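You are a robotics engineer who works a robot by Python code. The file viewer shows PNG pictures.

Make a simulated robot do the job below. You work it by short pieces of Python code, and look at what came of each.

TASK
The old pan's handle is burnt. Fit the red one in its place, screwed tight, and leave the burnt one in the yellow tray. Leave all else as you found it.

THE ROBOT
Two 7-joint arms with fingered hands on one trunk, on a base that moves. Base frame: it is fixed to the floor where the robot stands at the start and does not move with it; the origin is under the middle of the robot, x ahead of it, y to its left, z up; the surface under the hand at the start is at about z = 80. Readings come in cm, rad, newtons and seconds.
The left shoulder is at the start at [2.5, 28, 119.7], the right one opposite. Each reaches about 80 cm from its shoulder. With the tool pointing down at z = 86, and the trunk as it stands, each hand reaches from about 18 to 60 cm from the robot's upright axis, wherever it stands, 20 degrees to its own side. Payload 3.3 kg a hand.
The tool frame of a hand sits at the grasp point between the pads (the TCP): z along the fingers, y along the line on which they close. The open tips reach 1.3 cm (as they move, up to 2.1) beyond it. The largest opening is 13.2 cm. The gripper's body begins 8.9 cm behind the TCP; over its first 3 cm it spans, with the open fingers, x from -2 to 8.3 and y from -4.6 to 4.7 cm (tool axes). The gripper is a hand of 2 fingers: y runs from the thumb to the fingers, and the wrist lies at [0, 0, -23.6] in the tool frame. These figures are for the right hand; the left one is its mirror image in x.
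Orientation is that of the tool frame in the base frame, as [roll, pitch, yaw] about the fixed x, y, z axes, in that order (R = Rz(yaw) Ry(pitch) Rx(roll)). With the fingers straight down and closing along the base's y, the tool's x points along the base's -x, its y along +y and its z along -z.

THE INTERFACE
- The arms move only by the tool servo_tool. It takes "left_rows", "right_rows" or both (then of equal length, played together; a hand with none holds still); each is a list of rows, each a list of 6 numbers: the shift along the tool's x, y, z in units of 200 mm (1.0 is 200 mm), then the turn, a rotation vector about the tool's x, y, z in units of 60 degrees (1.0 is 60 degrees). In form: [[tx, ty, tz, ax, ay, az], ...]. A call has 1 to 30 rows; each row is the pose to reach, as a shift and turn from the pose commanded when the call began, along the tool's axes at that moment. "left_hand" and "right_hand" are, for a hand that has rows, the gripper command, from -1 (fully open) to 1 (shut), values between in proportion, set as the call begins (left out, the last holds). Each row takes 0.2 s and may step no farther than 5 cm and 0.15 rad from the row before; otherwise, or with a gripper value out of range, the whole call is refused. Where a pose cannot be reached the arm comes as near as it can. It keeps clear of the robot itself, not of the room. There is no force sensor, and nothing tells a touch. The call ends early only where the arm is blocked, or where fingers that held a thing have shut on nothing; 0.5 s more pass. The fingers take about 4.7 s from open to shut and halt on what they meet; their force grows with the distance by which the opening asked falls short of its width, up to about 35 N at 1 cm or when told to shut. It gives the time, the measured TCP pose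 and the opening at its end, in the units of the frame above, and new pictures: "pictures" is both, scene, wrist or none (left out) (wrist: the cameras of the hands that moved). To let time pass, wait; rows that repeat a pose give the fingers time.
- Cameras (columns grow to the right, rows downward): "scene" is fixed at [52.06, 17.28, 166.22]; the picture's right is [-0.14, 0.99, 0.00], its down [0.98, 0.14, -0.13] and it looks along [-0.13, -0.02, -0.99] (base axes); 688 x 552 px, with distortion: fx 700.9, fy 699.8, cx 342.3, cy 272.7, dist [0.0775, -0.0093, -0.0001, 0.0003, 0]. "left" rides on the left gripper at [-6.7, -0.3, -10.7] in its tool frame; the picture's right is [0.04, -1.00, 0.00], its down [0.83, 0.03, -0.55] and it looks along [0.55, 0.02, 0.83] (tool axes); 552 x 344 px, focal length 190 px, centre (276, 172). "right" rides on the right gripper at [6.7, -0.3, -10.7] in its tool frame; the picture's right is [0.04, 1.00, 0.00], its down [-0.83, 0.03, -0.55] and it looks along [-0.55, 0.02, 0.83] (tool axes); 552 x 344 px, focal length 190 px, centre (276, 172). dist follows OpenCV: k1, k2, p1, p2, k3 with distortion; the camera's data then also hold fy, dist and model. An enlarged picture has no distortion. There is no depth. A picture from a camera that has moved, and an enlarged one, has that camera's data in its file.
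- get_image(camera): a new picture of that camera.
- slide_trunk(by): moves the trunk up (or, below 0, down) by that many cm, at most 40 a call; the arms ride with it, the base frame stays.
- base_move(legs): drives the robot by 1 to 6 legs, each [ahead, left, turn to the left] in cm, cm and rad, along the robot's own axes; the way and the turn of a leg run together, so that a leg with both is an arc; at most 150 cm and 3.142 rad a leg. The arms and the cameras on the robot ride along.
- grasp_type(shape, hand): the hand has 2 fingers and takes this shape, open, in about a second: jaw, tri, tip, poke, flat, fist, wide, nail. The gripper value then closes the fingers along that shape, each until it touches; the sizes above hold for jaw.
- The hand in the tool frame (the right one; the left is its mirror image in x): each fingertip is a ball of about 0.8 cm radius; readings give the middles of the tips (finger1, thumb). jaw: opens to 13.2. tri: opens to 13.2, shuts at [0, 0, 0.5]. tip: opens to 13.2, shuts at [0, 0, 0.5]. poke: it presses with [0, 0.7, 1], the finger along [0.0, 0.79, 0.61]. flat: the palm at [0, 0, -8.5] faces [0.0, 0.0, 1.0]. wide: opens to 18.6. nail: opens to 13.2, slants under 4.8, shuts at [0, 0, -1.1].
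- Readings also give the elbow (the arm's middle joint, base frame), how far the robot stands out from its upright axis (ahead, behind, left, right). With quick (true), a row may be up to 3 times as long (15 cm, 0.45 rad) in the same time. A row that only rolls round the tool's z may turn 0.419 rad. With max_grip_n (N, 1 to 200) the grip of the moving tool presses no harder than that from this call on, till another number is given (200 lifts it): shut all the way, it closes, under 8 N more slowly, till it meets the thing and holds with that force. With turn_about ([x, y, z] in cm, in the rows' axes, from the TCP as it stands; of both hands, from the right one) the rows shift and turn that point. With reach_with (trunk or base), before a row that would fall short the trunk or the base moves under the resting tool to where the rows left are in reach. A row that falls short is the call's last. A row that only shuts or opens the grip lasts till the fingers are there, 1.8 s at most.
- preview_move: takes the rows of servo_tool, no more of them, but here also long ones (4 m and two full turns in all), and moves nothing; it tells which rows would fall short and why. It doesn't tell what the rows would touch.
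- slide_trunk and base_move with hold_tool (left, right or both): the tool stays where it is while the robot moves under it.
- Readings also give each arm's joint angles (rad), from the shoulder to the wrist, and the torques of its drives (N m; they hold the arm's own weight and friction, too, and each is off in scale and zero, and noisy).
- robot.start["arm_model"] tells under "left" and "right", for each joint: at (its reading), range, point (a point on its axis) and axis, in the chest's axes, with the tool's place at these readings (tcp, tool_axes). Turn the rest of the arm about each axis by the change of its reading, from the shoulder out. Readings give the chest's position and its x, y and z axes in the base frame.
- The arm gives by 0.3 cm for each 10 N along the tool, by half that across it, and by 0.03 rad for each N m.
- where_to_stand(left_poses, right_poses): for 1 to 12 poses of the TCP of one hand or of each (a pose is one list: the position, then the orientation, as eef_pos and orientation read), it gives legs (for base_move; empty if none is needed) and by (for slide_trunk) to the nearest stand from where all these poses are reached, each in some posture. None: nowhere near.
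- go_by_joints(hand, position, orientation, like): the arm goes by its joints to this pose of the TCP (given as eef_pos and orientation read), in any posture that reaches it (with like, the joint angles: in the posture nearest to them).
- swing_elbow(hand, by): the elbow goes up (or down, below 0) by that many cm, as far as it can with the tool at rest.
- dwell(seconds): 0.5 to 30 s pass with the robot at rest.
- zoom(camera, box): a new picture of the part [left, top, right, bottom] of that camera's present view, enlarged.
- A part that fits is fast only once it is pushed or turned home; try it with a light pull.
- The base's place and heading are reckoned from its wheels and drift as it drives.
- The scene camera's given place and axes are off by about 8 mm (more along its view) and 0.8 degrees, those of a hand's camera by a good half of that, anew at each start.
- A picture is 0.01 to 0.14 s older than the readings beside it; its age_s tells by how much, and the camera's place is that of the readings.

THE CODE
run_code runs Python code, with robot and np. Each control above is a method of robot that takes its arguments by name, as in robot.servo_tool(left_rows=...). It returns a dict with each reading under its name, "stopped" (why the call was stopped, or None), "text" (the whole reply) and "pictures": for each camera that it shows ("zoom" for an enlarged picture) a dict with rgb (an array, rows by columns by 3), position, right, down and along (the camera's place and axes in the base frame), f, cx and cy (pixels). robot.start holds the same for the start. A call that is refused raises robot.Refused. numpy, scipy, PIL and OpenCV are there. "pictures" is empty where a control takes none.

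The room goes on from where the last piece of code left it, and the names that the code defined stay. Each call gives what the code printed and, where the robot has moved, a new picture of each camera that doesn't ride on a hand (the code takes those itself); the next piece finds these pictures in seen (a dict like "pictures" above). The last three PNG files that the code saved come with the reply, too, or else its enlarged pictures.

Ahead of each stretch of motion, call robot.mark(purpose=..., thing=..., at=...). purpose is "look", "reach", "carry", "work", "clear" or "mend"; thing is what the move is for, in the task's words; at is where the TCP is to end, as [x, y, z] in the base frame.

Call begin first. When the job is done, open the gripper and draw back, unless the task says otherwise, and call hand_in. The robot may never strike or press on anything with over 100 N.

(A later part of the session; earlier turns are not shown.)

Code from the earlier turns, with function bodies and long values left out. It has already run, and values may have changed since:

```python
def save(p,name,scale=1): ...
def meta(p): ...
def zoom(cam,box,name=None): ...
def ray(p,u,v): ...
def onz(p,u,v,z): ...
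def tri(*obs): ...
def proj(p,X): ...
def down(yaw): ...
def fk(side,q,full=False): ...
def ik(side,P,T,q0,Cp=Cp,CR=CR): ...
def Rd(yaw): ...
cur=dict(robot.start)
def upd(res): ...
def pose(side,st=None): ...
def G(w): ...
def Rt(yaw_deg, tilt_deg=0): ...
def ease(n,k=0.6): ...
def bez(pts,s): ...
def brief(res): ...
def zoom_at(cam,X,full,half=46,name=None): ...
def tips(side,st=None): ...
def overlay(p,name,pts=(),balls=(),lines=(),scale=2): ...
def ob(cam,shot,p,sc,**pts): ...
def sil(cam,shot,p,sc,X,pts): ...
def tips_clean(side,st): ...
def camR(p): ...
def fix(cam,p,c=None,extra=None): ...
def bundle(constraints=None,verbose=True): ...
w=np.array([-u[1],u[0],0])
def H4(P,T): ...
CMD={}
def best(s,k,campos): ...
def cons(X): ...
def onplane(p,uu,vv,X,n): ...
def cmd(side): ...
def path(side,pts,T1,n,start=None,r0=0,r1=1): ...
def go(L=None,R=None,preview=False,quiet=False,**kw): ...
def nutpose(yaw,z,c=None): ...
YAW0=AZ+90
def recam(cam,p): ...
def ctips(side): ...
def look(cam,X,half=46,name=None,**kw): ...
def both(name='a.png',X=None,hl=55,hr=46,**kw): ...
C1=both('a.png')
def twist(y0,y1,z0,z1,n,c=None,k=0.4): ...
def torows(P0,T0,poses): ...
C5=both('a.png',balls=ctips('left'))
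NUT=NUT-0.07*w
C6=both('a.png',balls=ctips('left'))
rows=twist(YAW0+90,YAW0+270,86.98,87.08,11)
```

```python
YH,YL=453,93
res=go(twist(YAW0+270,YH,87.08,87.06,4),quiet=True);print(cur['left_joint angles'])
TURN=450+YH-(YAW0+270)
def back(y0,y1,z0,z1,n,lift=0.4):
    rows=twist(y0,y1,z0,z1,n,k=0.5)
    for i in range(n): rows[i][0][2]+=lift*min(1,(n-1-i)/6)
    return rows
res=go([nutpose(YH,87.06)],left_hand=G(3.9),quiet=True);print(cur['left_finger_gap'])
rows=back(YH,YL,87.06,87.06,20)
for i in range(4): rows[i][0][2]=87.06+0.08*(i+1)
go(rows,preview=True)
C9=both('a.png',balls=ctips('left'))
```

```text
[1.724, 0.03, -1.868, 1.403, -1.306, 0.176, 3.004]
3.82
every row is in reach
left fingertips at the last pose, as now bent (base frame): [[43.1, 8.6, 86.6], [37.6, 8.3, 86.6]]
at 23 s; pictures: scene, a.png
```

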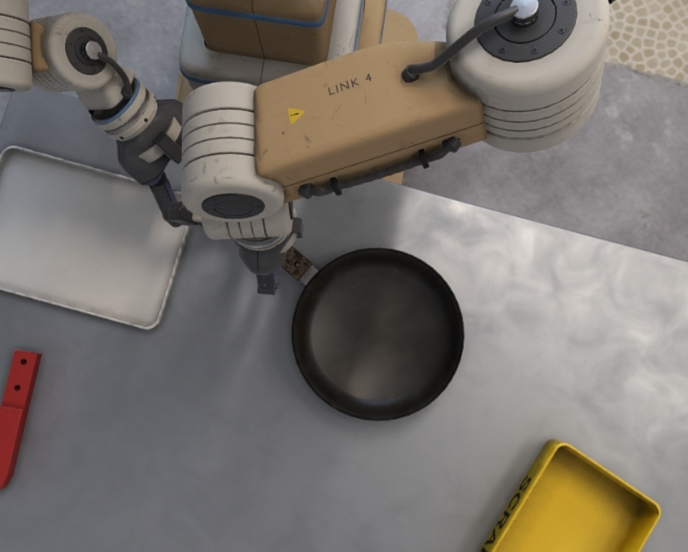

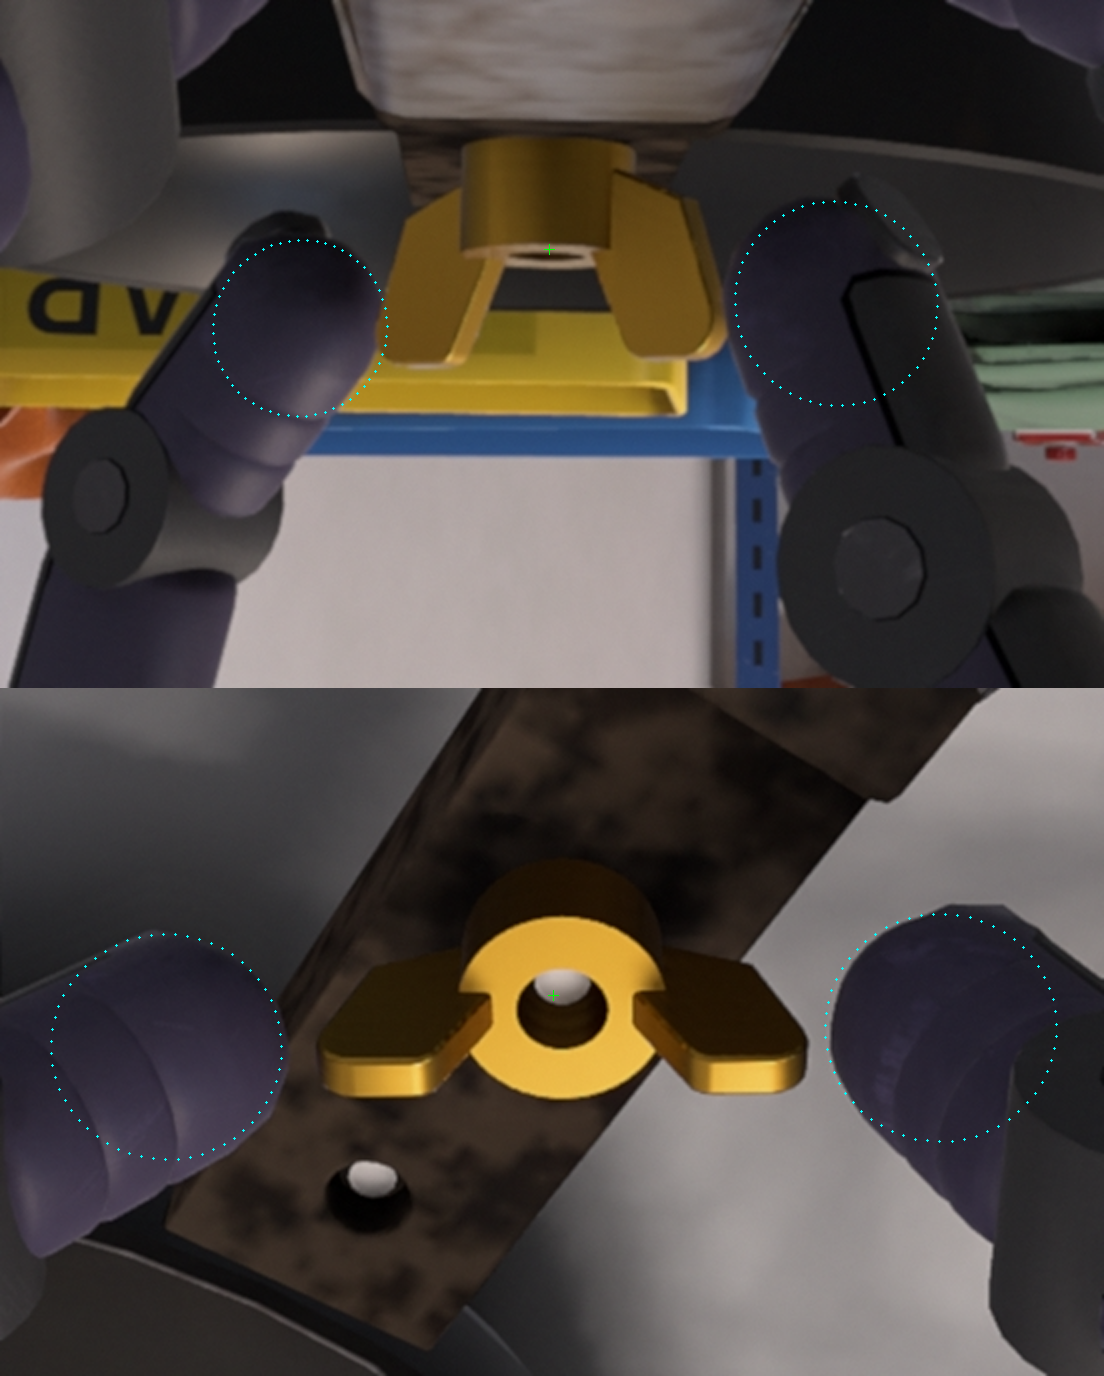

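```python
res=go(rows,left_hand=G(4.2))
C10=both('a.png',balls=ctips('left'))
```

```text
t 27.5 stopped None
left [40.25, 8.38, 87.11] [-179.9   -0.3   92.8] gap 4.17 
  q [2.037, -0.131, -2.402, 1.55, -0.689, 0.452, -2.964] 
  tau [12.47, 1.62, 2.68, -2.37, 0.1, 0.05, 0.02] elbow [29.42, 22.55, 130.11]
right [36.22, 1.98, 84.95] [-180.    40.  -121.6] gap 2.46 
  q [1.475, 0.298, -1.925, 2.002, -0.586, -0.625, 0.358] 
  tau [16.88, -1.23, 3.89, 1.21, 0.89, -0.03, 0.03] elbow [30.84, -33.89, 115.17]
 off left [-0.181 -0.237  0.05 ] [ 0.006  0.003 -0.003]
 off right [-0.061  0.085  0.14 ] [-0.    -0.002 -0.005]
at 27 s; pictures: scene, a.png
```

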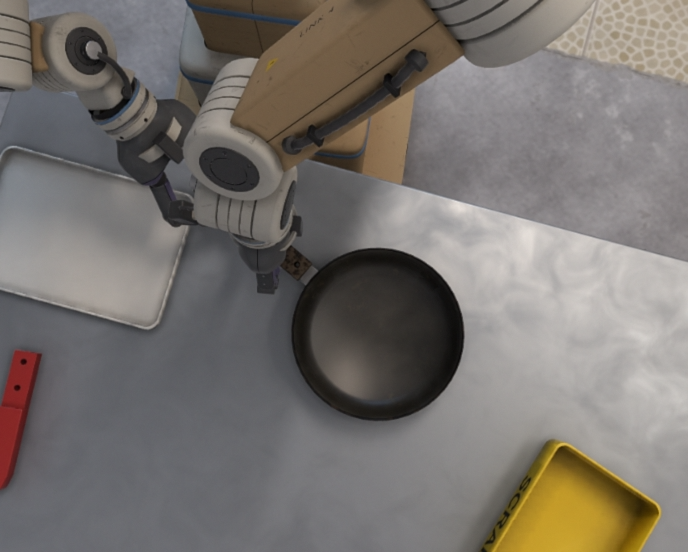

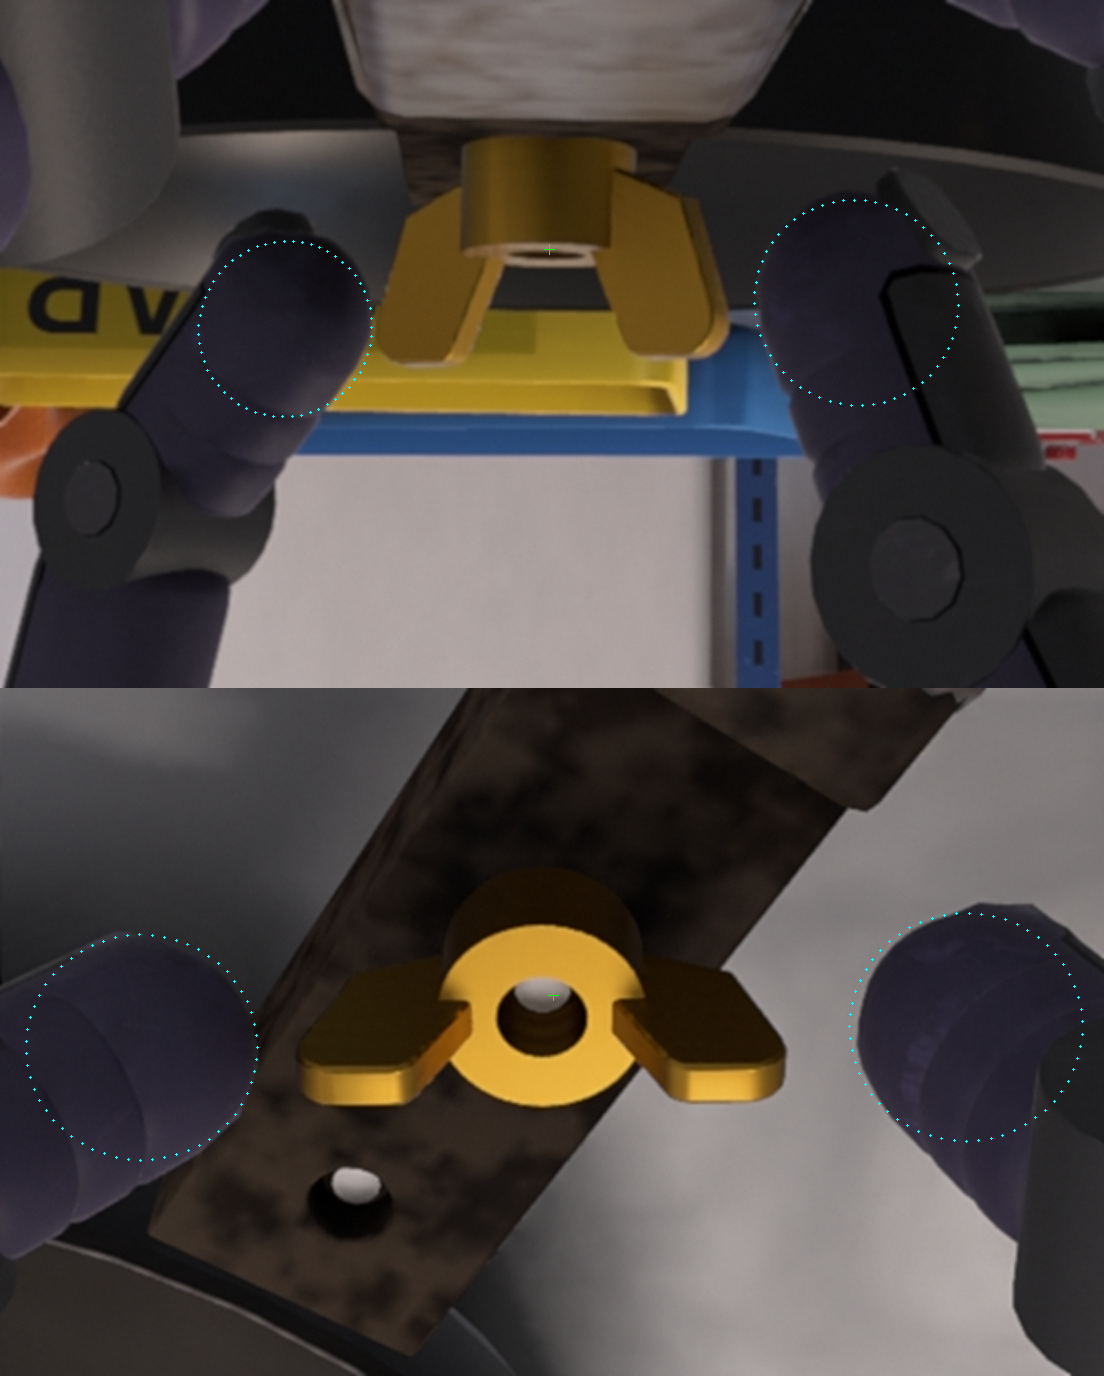

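```python
P,T=cmd('left')
res=go([(P+0.08*T[:,1]+[0,0,0.04],T)],left_hand=1,max_grip_n=10,quiet=True);print(cur['left_finger_gap'],cur['time'])
res=go(twist(YL,YH,87.12,87.27,22,k=0.5));TURN+=360
C11=both('a.png',balls=ctips('left'))
```

```text
2.88 28.7
t 33.5 stopped None
left [40.32, 8.54, 87.24] [-179.8   -0.1   93. ] gap 2.85 
  q [1.733, 0.033, -1.871, 1.415, -1.3, 0.182, 3.009] 
  tau [13.78, -0.07, 5.85, -1.04, -0.01, 0.1, 0.07] elbow [31.5, 26.3, 122.94]
right [36.21, 1.97, 84.98] [ 179.9   40.  -121.6] gap 2.44 
  q [1.473, 0.3, -1.925, 2.004, -0.585, -0.627, 0.354] 
  tau [16.99, -0.3, 3.42, 1.55, 0.63, -0.02, 0.01] elbow [30.99, -34.1, 115.27]
 off left [-0.111 -0.077 -0.03 ] [ 0.002  0.004 -0.   ]
 off right [-0.071  0.075  0.17 ] [ 0.    -0.001 -0.003]
at 33 s; pictures: scene, a.png
```

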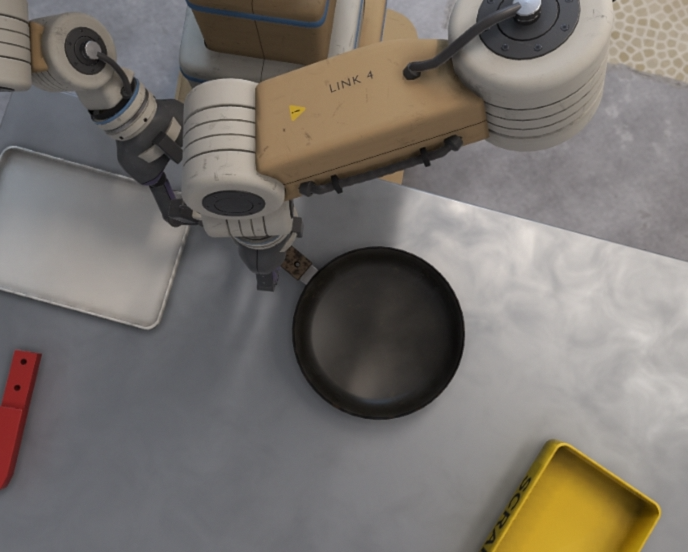

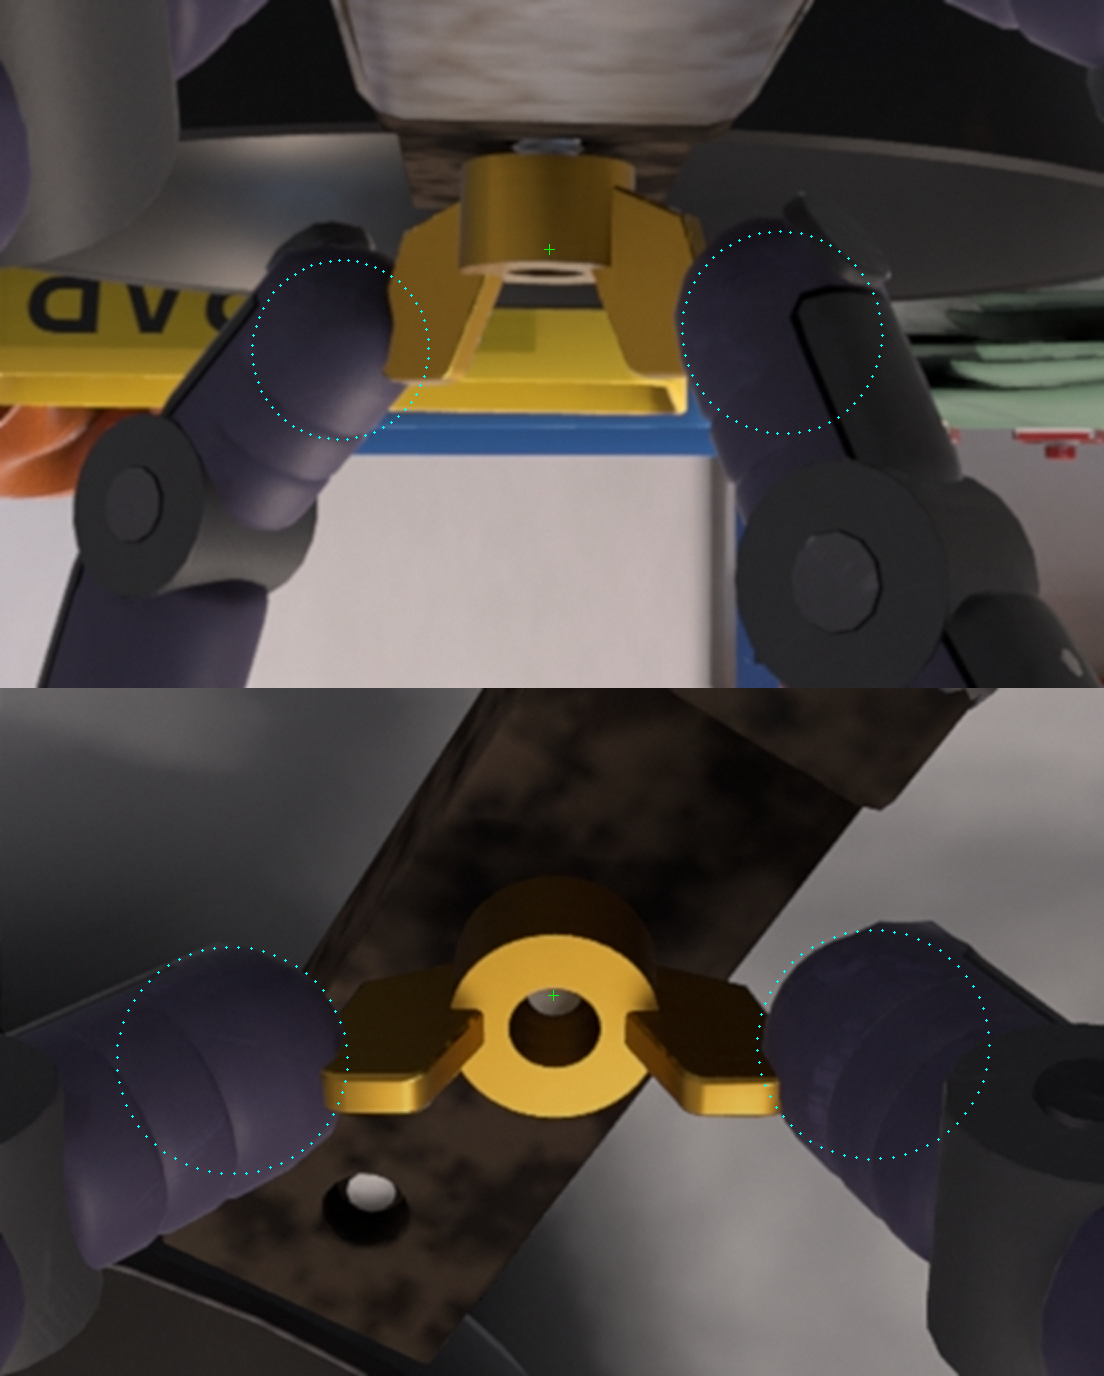

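```python
def regrip(y0,y1,z1,n=20,force=10,bias=0.0):
    P,T=cmd('left');z0=P[2]
    go([(P,T)],left_hand=G(4.1),quiet=True)
    assert cur['left_finger_gap']>3.7
    rows=back(y0,y1,z0,z1,n,lift=0.24)
    for i in range(3): rows[i][0][2]=z0+0.08*(i+1)
    rows[-1]=(rows[-1][0]+bias*rows[-1][1][:,1],rows[-1][1])
    r=go(rows,quiet=True);assert not r['stopped']
    go([cmd('left')],left_hand=1,max_grip_n=force,quiet=True);print('gap',cur['left_finger_gap'],cur['time'])
    assert 2.7<cur['left_finger_gap']<3.3
regrip(YH,YL,87.22,bias=0.07)
C12=both('a.png',balls=ctips('left'))
res=go(twist(YL,YH,87.25,87.42,22,k=0.5));TURN+=360
C13=both('b.png',balls=ctips('left'))
```

```text
gap 2.92 39.8
t 41.5 stopped stopped in row 7 (left hand): the held thing left the tool; the commanded pose is now the measured one
left [40.32, 8.52, 87.49] [-179.9   -0.1  174.9] gap 0.22 
  q [1.888, -0.014, -2.119, 1.499, -1.037, 0.328, -1.71] 
  tau [12.19, 0.58, 3.29, -1.7, -0.18, -0.09, -0.02] elbow [30.63, 25.28, 126.34]
right [36.21, 1.95, 84.97] [-180.    40.  -121.6] gap 2.46 
  q [1.473, 0.298, -1.923, 2.004, -0.586, -0.627, 0.358] 
  tau [16.71, -1.36, 4.03, 1.55, 0.98, 0.19, -0.06] elbow [30.99, -34.1, 115.27]
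 off left [-0.111 -0.097  0.07 ] [0.    0.003 1.429]
 off right [-0.071  0.055  0.16 ] [-0.    -0.002 -0.005]
time: 41.5
left_eef_pos: [40.32, 8.52, 87.49]
left_orientation: [-3.14, -0.002, 3.052]
left_finger_gap: 0.22
left_shape: jaw
left_fingertips: [[0.04, 0.5, 0.39], [-0.03, -1.1, 0.54]]
left_joint angles: [1.888, -0.014, -2.119, 1.499, -1.037, 0.328, -1.71]
left_joint torques: [12.19, 0.58, 3.29, -1.7, -0.18, -0.09, -0.02]
left_elbow: [30.63, 25.28, 126.34]
right_eef_pos: [36.21, 1.95, 84.97]
right_orientation: [-3.141, 0.698, -2.122]
right_finger_gap: 2.46
right_shape: jaw
right_fingertips: [[-0.1, 1.84, 0.4], [-0.04, -2.01, 0.45]]
right_joint angles: [1.473, 0.298, -1.923, 2.004, -0.586, -0.627, 0.358]
right_joint torques: [16.71, -1.36, 4.03, 1.55, 0.98, 0.19, -0.06]
right_elbow: [30.99, -34.1, 115.27]
left joints allow a turn about the tool's z of: [1.571, -4.887]
trunk travel left (down, up): [-47.8, 28.3]
robot x, y, heading: [0.38, -0.03, 0.0]
stands out: [49.4, 28.0, 34.2, 40.2]
chest position: [0.93, -0.05, 119.59]
chest axes: [[0.9996, 0.0, -0.0292], [0.0, 1.0, 0.0004], [0.0292, -0.0004, 0.9996]]
stopped in row 7 (left hand): the held thing left the tool; the commanded pose is now the measured one
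at 42 s; pictures: scene, a.png, b.png
```

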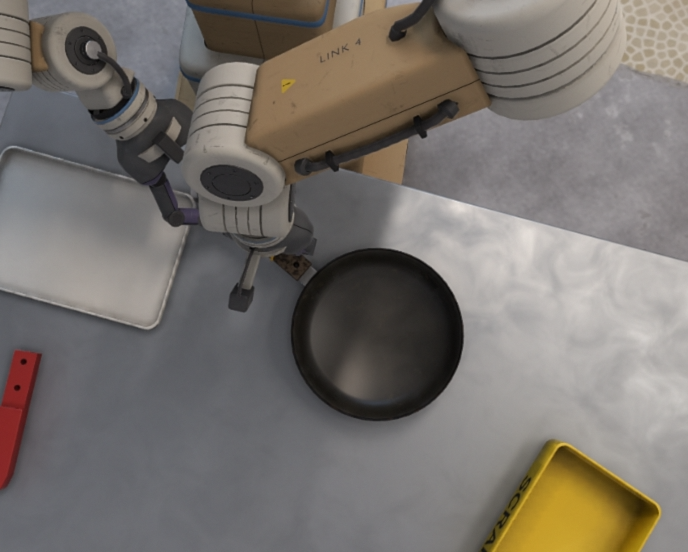

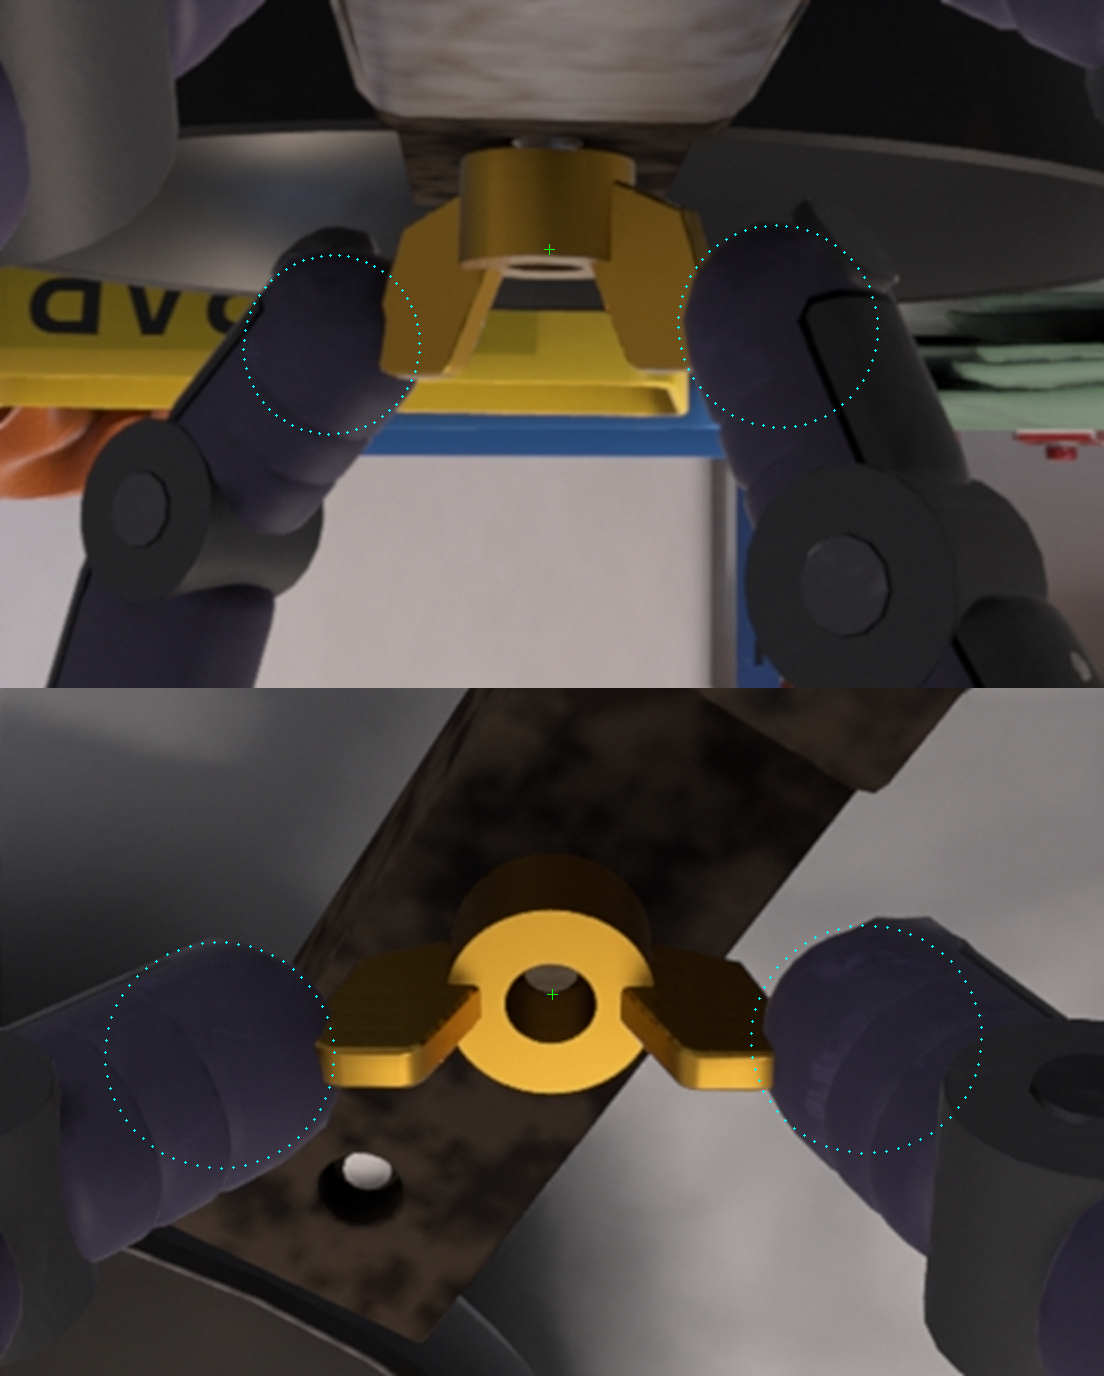

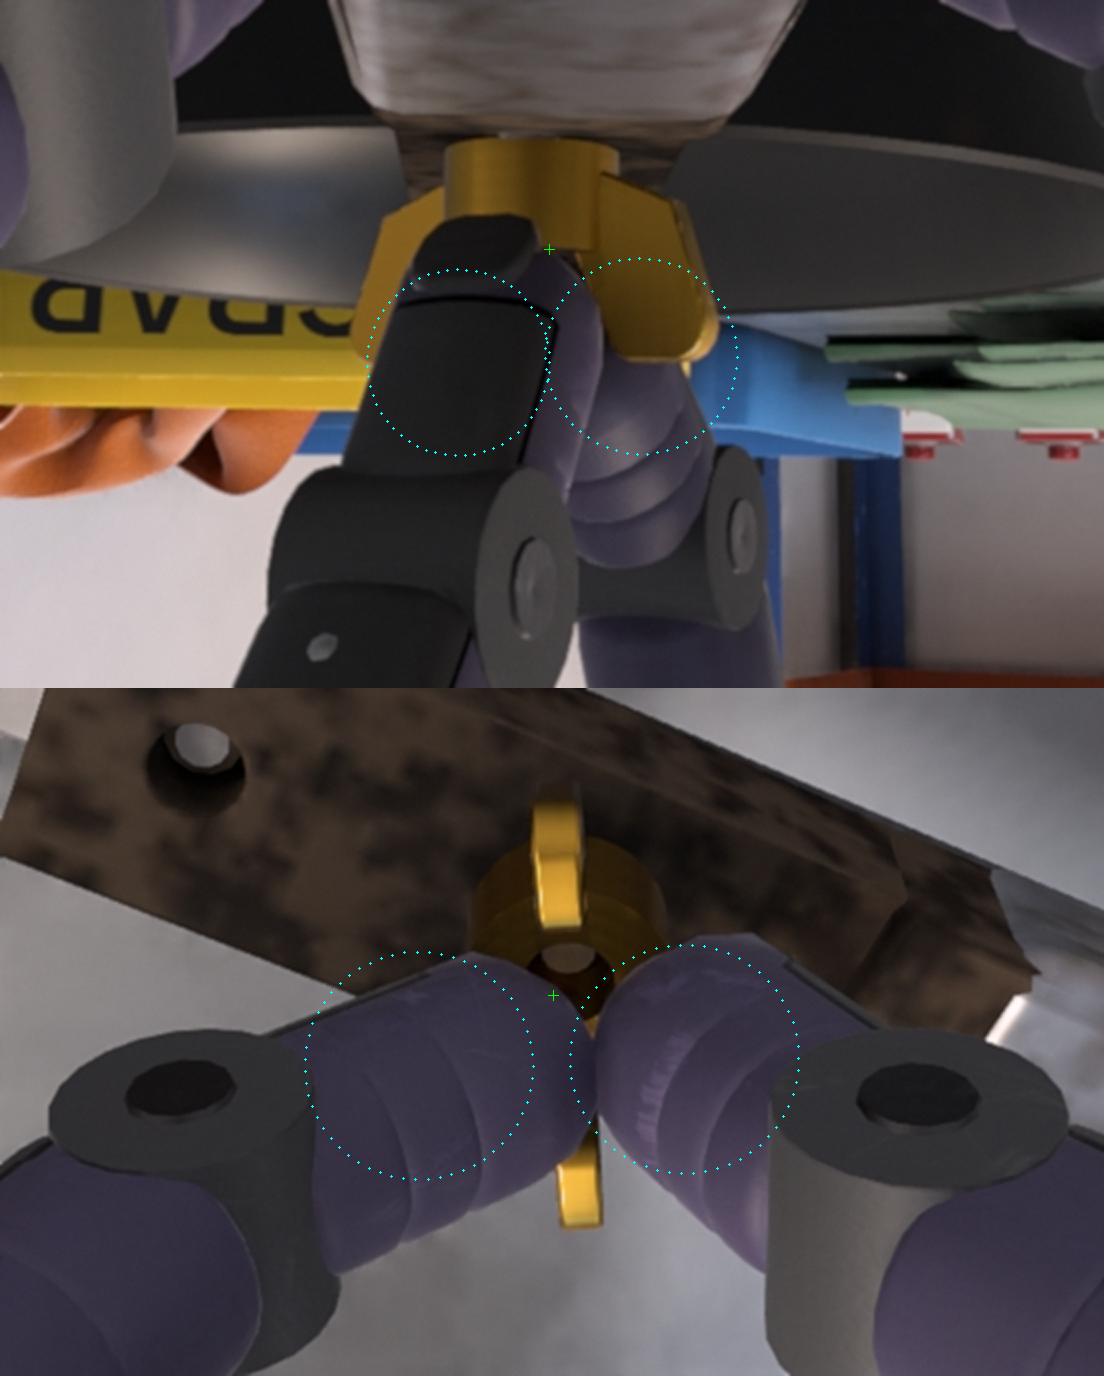

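```python
TURN-=360
P,T=pose('left');CMD['left']=H4(P+[0.1,0.1,-0.05],Rt(174.95))
robot.mark(purpose='mend',thing='wing nut',at=[float(NUT[0]),float(NUT[1]),86.7])
res=go([cmd('left')],left_hand=G(2.4))
C14=both('a.png',balls=ctips('left'))
```

```text
t 42.5 stopped None
left [40.33, 8.56, 87.46] [-179.9   -0.2  174.9] gap 2.48 
  q [1.888, -0.012, -2.119, 1.499, -1.037, 0.33, -1.71] 
  tau [12.85, 1.01, 4.13, -1.78, 0.05, -0.03, 0.01] elbow [30.63, 25.28, 126.34]
right [36.23, 1.96, 84.95] [-180.    40.  -121.6] gap 2.46 
  q [1.475, 0.3, -1.923, 2.002, -0.586, -0.627, 0.356] 
  tau [17.3, -0.98, 3.97, 1.57, 0.9, -0.02, -0.01] elbow [30.99, -34.1, 115.27]
 off left [-0.09 -0.06  0.02] [-0.001  0.004 -0.001]
 off right [-0.051  0.065  0.14 ] [-0.    -0.002 -0.005]
at 43 s; pictures: scene, a.png
```

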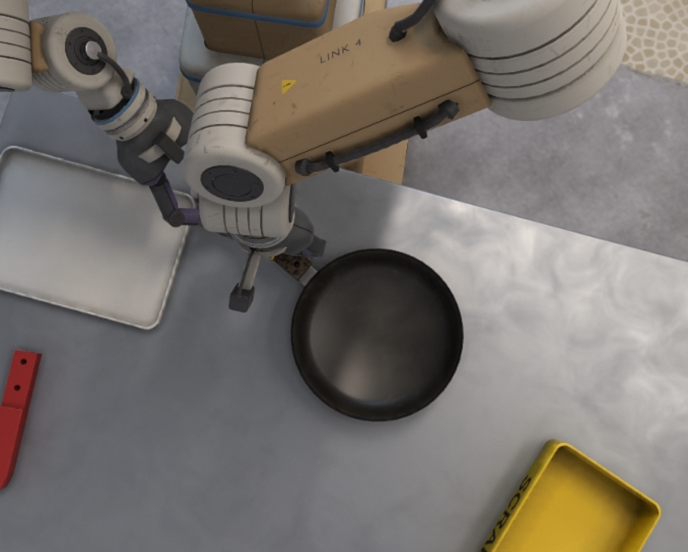

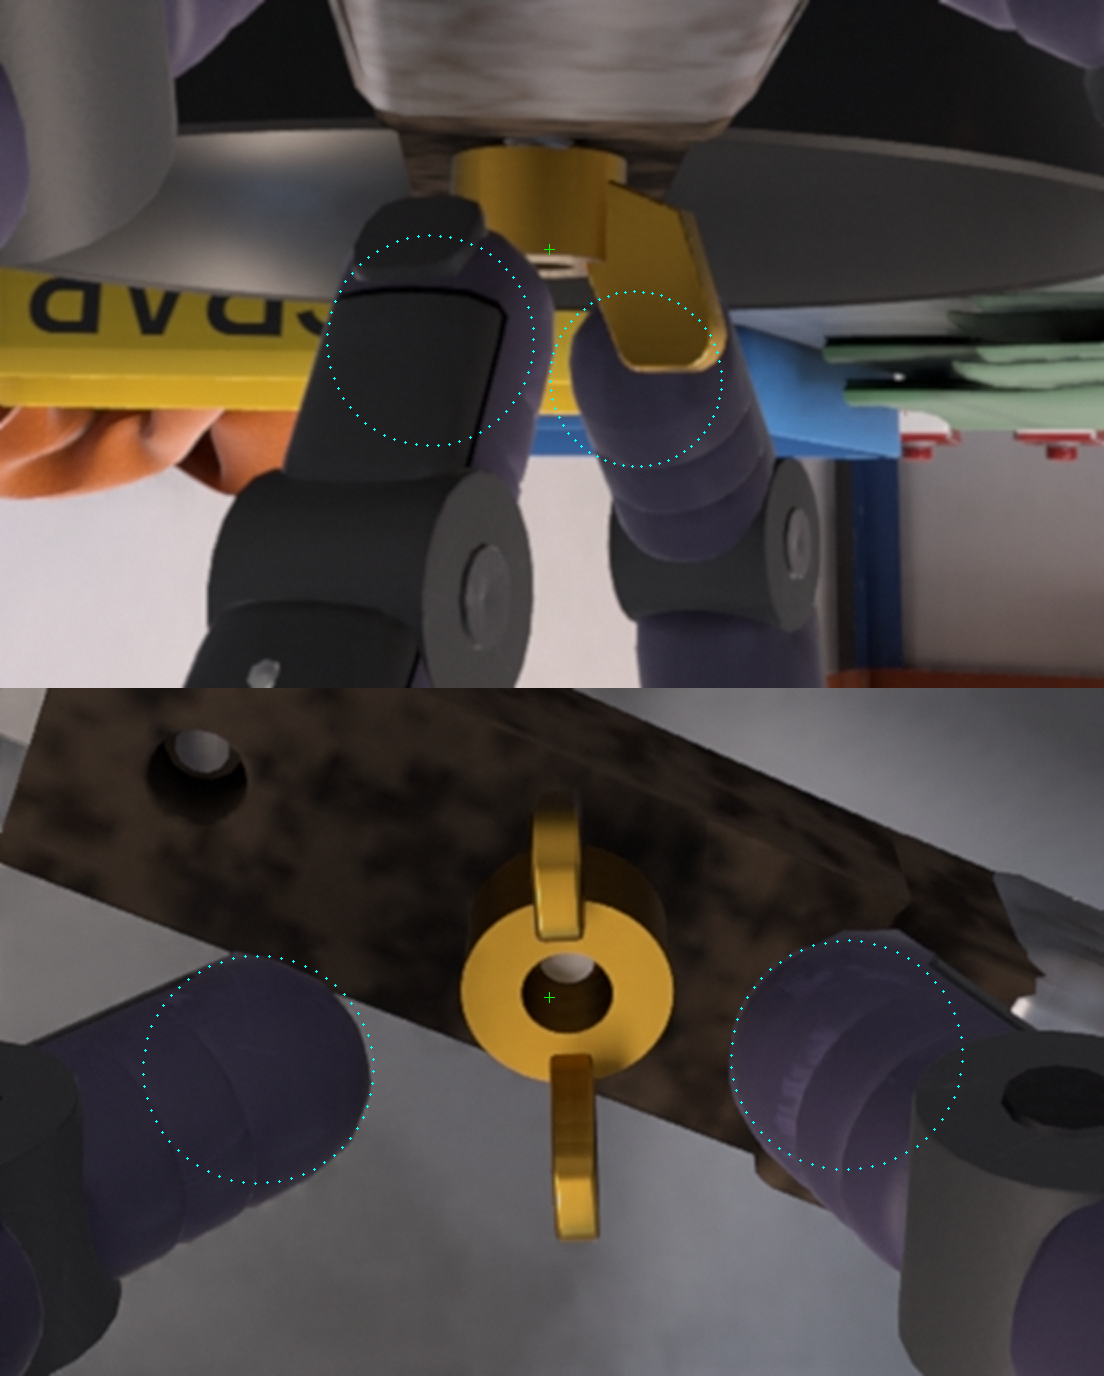

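```python
def nutfix(pair,rpx,lpx):
    X,e=tri((pair[0],rpx[0]/2,rpx[1]/2),(pair[1],lpx[0]/2,(lpx[1]-688)/2))
    Y=onz(pair[1],lpx[0]/2,(lpx[1]-688)/2,X[2]);print('tri',X,e,'left ray',Y,'rel cmd',Y-cmd('left')[0]);return Y
Y=nutfix(C14,(538,263),(567,991))
for nm,pr,a,b in [('C12',C12,(547,267),(551,1003)),('C11',C11,(547,273),(555,1027)),('C10',C10,(548,254),(542,1016)),('C9',C9,(548,254),(562,1008)),('C6',C6,(551,246),(557,1010)),('C5',C5,(565,245),(567,993)),('C1',C1,(557,241),(543,1011))]:
    print(nm);nutfix(pr,a,b)
print(NUT,cmd('left')[0])
```

```text
tri [40.458  8.485 86.102] [0.04, 0.04] left ray [40.494  8.466 86.102] rel cmd [ 0.074 -0.154 -1.338]
C12
tri [40.399  8.601 86.143] [0.0, 0.0] left ray [40.4    8.6   86.143] rel cmd [-0.02  -0.02  -1.297]
C11
tri [40.411  8.723 86.198] [0.05, 0.05] left ray [40.37   8.758 86.198] rel cmd [-0.05   0.138 -1.242]
C10
tri [40.476  8.772 86.012] [0.01, 0.01] left ray [40.466  8.78  86.012] rel cmd [ 0.046  0.16  -1.428]
C9
tri [40.362  8.651 86.045] [0.05, 0.05] left ray [40.32   8.687 86.045] rel cmd [-0.1    0.067 -1.395]
C6
tri [40.327  8.497 85.977] [0.02, 0.02] left ray [40.347  8.486 85.977] rel cmd [-0.073 -0.134 -1.463]
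C5
tri [40.342  8.601 85.957] [0.0, 0.0] left ray [40.344  8.601 85.957] rel cmd [-0.076 -0.019 -1.483]
C1
tri [40.417  8.685 85.937] [0.05, 0.05] left ray [40.367  8.72  85.937] rel cmd [-0.053  0.1   -1.503]
[40.391  8.615 85.983] [40.42  8.62 87.44]
at 43 s; pictures: none, as the robot has not moved
```

```python
CMD['left'][:3,3]+=[-0.12,0.13,0]
res=go(path('left',[nutpose(174.95,86.62)[0]],Rt(174.95),3),quiet=True)
C15=both('a.png',balls=ctips('left'))
res=go([cmd('left')],left_hand=1,max_grip_n=8)
C16=both('b.png',balls=ctips('left'))
```

```text
t 44.7 stopped None
left [40.34, 8.49, 86.57] [-180.    -0.2  174.9] gap 1.2 
  q [1.869, -0.021, -2.129, 1.484, -1.028, 0.318, -1.716] 
  tau [13.32, 0.83, 4.19, -1.61, -0.02, 0.02, 0.03] elbow [30.61, 25.11, 126.31]
right [36.27, 1.97, 84.86] [-180.    40.  -121.6] gap 2.43 
  q [1.475, 0.3, -1.923, 2.004, -0.586, -0.627, 0.356] 
  tau [17.01, -1.21, 3.94, 1.42, 0.97, -0.01, 0.0] elbow [30.53, -34.2, 114.84]
 off left [-0.055 -0.165 -0.05 ] [-0.     0.004 -0.   ]
 off right [-0.011  0.075  0.05 ] [-0.    -0.002 -0.005]
at 45 s; pictures: scene, a.png, b.png
```

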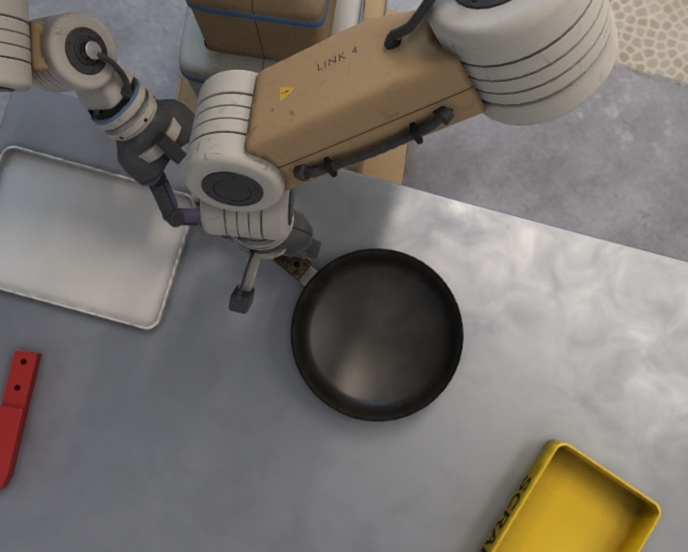

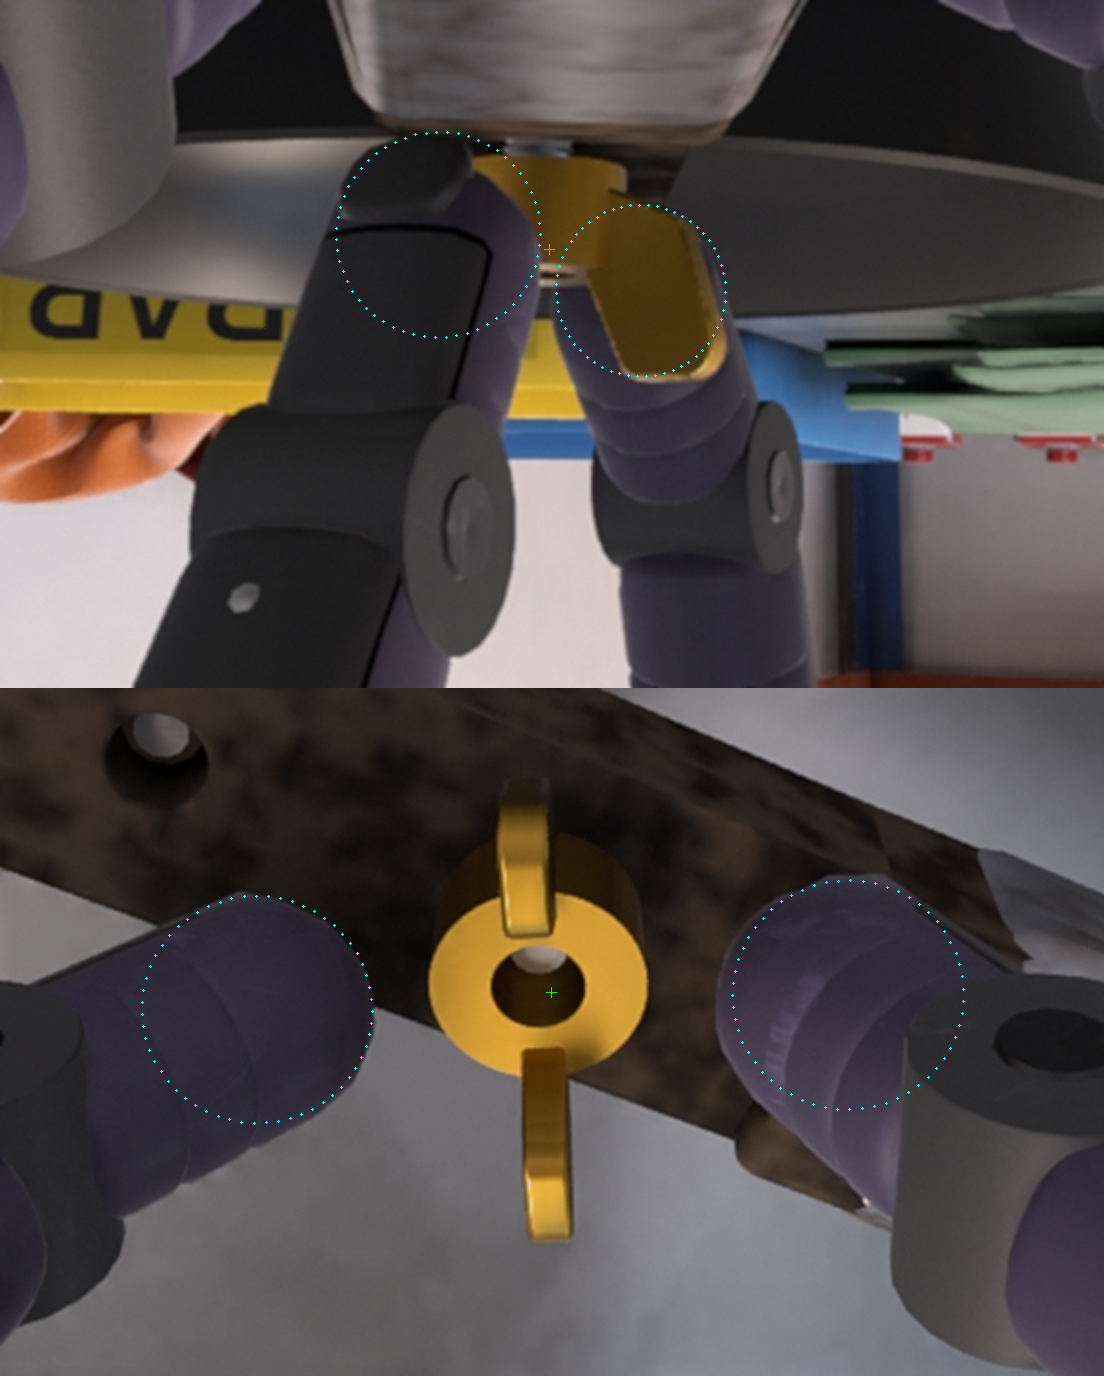

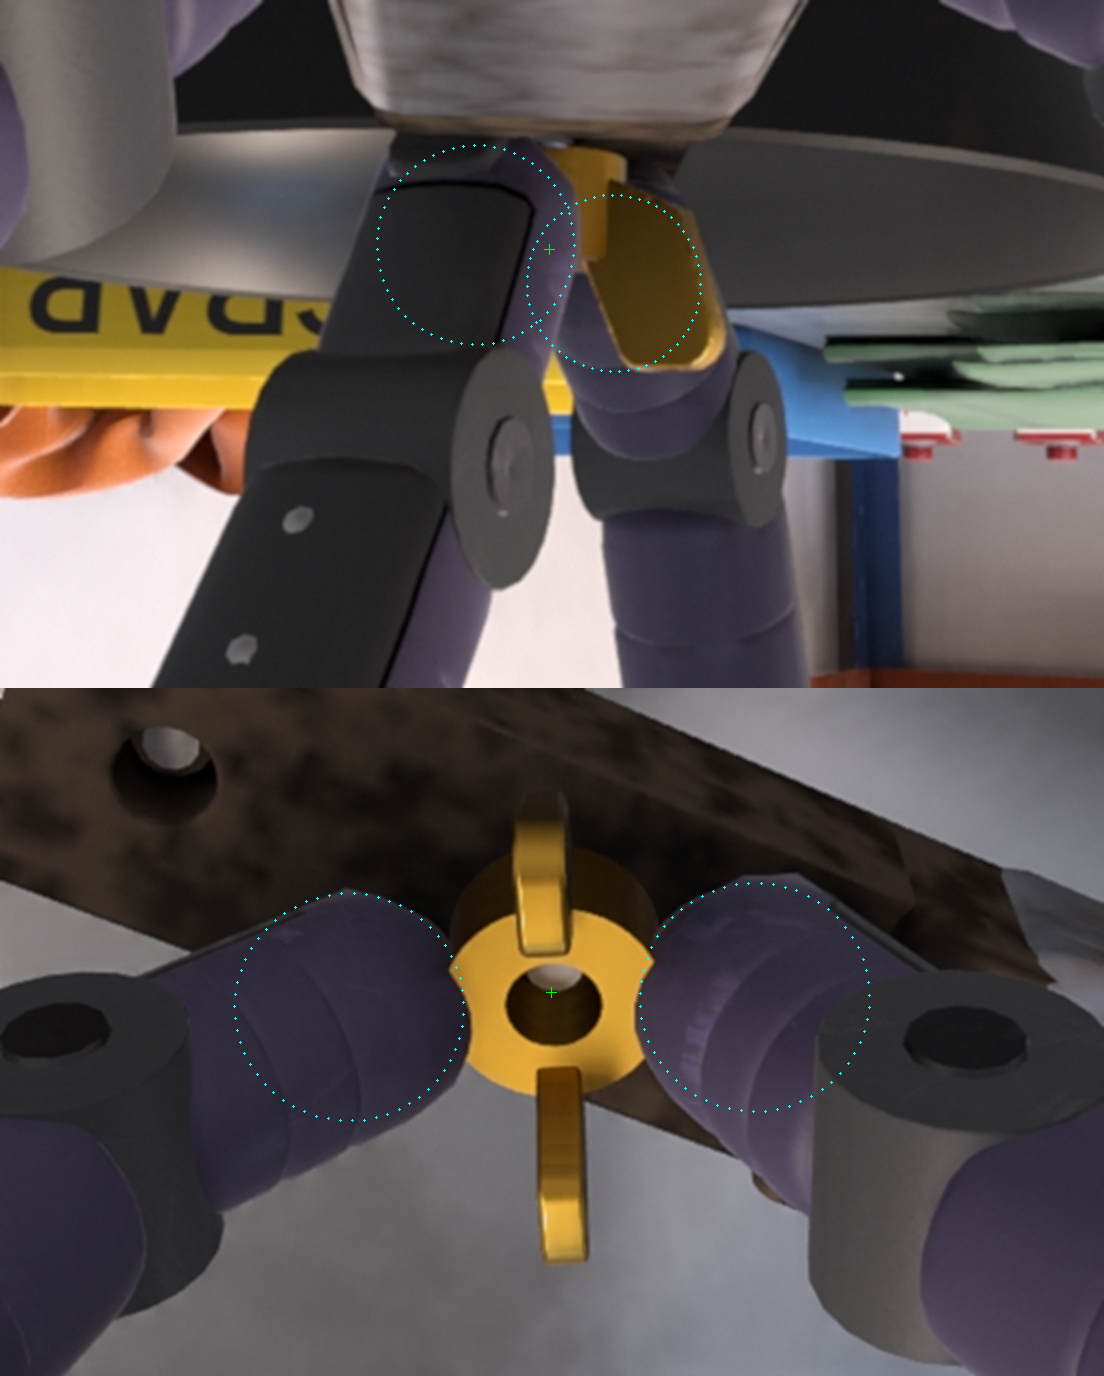

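```python
robot.mark(purpose='work',thing='wing nut',at=[float(NUT[0]),float(NUT[1]),86.7])
res=go(twist(174.95,418.6,86.66,86.72,15,k=0.5));TURN+=418.6-174.95-8
C17=both('a.png',balls=ctips('left'));print(TURN/360)
```

```text
t 48.1 stopped None
left [40.41, 8.32, 86.75] [-179.8    0.1   58.6] gap 1.23 
  q [1.766, 0.017, -1.943, 1.424, -1.229, 0.22, 2.436] 
  tau [12.86, -0.1, 5.42, -1.29, 0.26, 0.04, 0.06] elbow [31.38, 25.86, 123.38]
right [36.26, 1.92, 84.86] [-180.    40.  -121.6] gap 2.49 
  q [1.477, 0.3, -1.92, 2.007, -0.593, -0.627, 0.361] 
  tau [17.93, -0.72, 4.67, 1.47, 1.31, -0.24, -0.01] elbow [30.96, -33.93, 115.07]
 off left [-0.015 -0.274  0.03 ] [ 0.     0.004 -0.001]
 off right [-0.021  0.025  0.05 ] [-0.    -0.002 -0.005]
3.0001388888888894
at 48 s; pictures: scene, a.png
```

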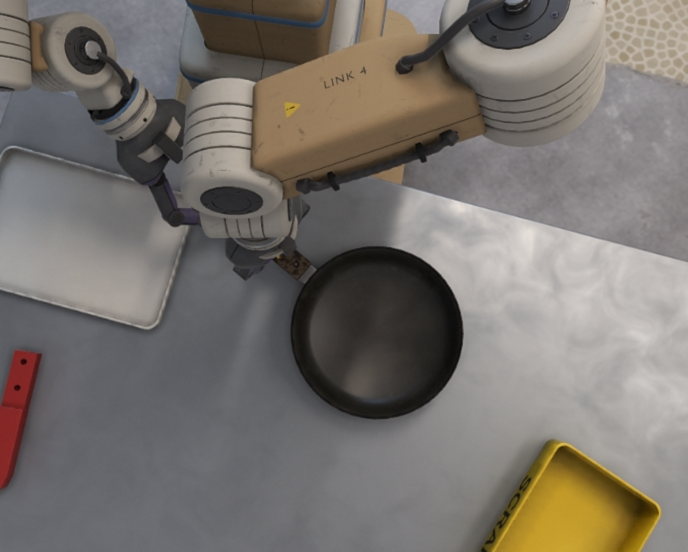

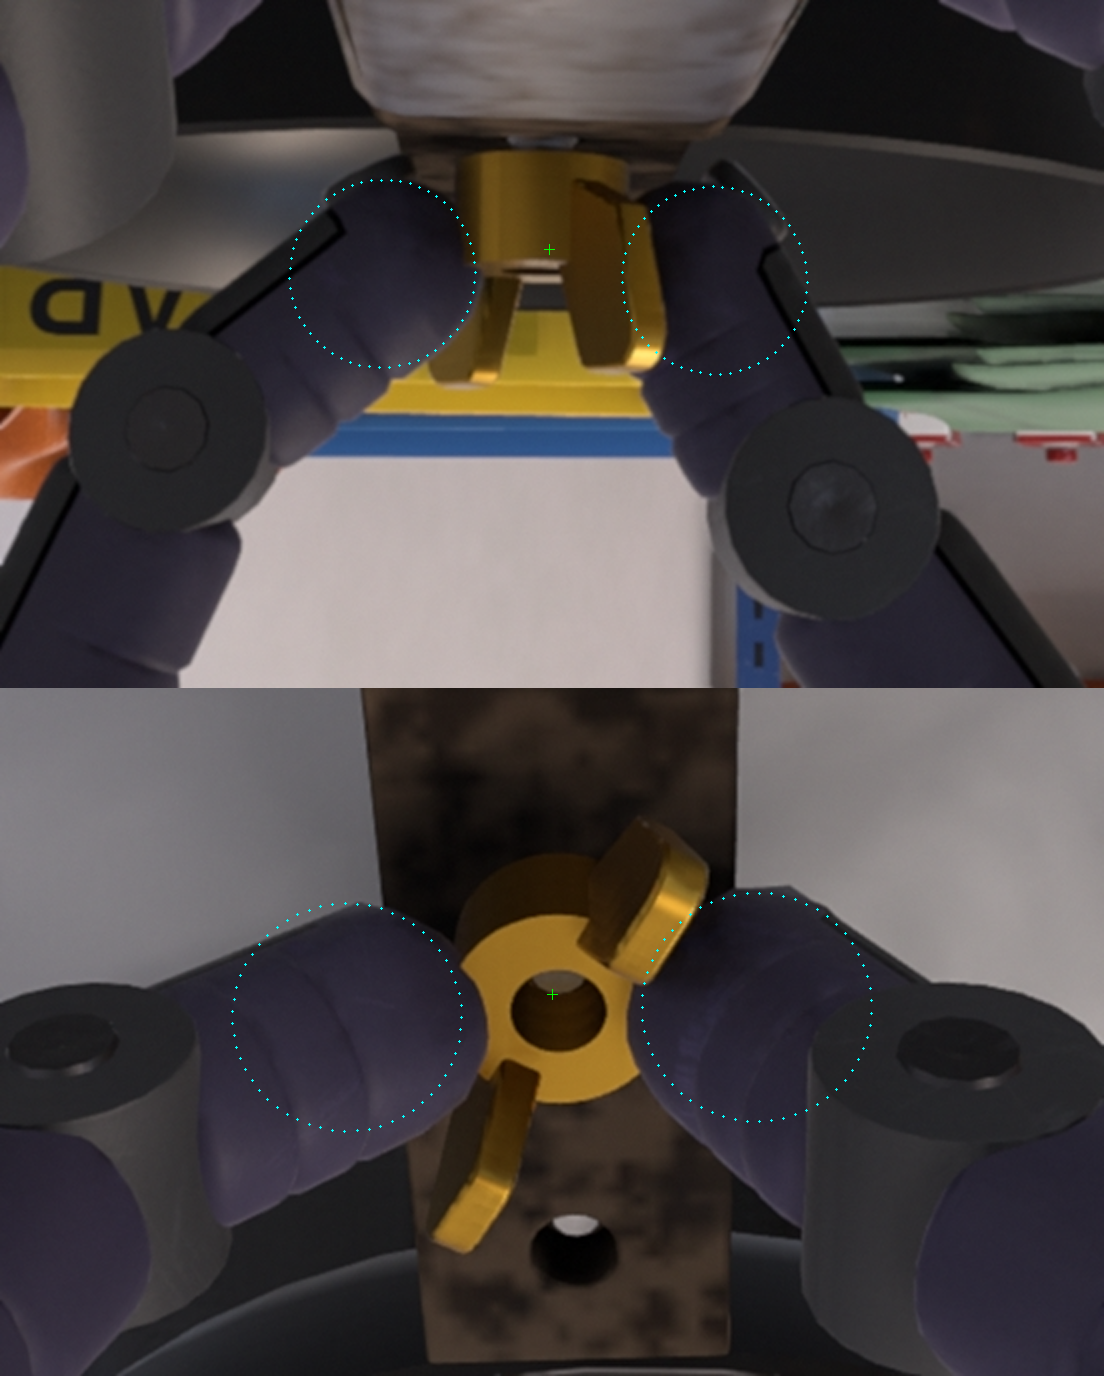

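```python
TURN-=30
res=go(twist(418.6,YH,86.72,86.72,4),quiet=True);TURN+=YH-418.6
def swingback(y0,y1,z1,n=20,ztop=87.3):
    P,T=cmd('left');z0=P[2]
    go([(P+[0,0,(ztop-z0)*s],T) for s in (0.25,0.5,0.75,1)],left_hand=G(4.1),quiet=True)
    print('open',cur['left_finger_gap'],cur['time']);assert cur['left_finger_gap']>3.6
    rows=twist(y0,y1,ztop,ztop,n,k=0.5)
    for i,s in [(-3,0.2),(-2,0.55),(-1,1)]: rows[i][0][2]=ztop+(z1-ztop)*s
    r=go(rows,quiet=True,quick=True);assert not r['stopped']
C18=both('a.png',balls=ctips('left'))
swingback(YH,YL,86.62)
C19=both('b.png',balls=ctips('left'))
```

```text
open 4.14 50.4
at 55 s; pictures: scene, a.png, b.png
```

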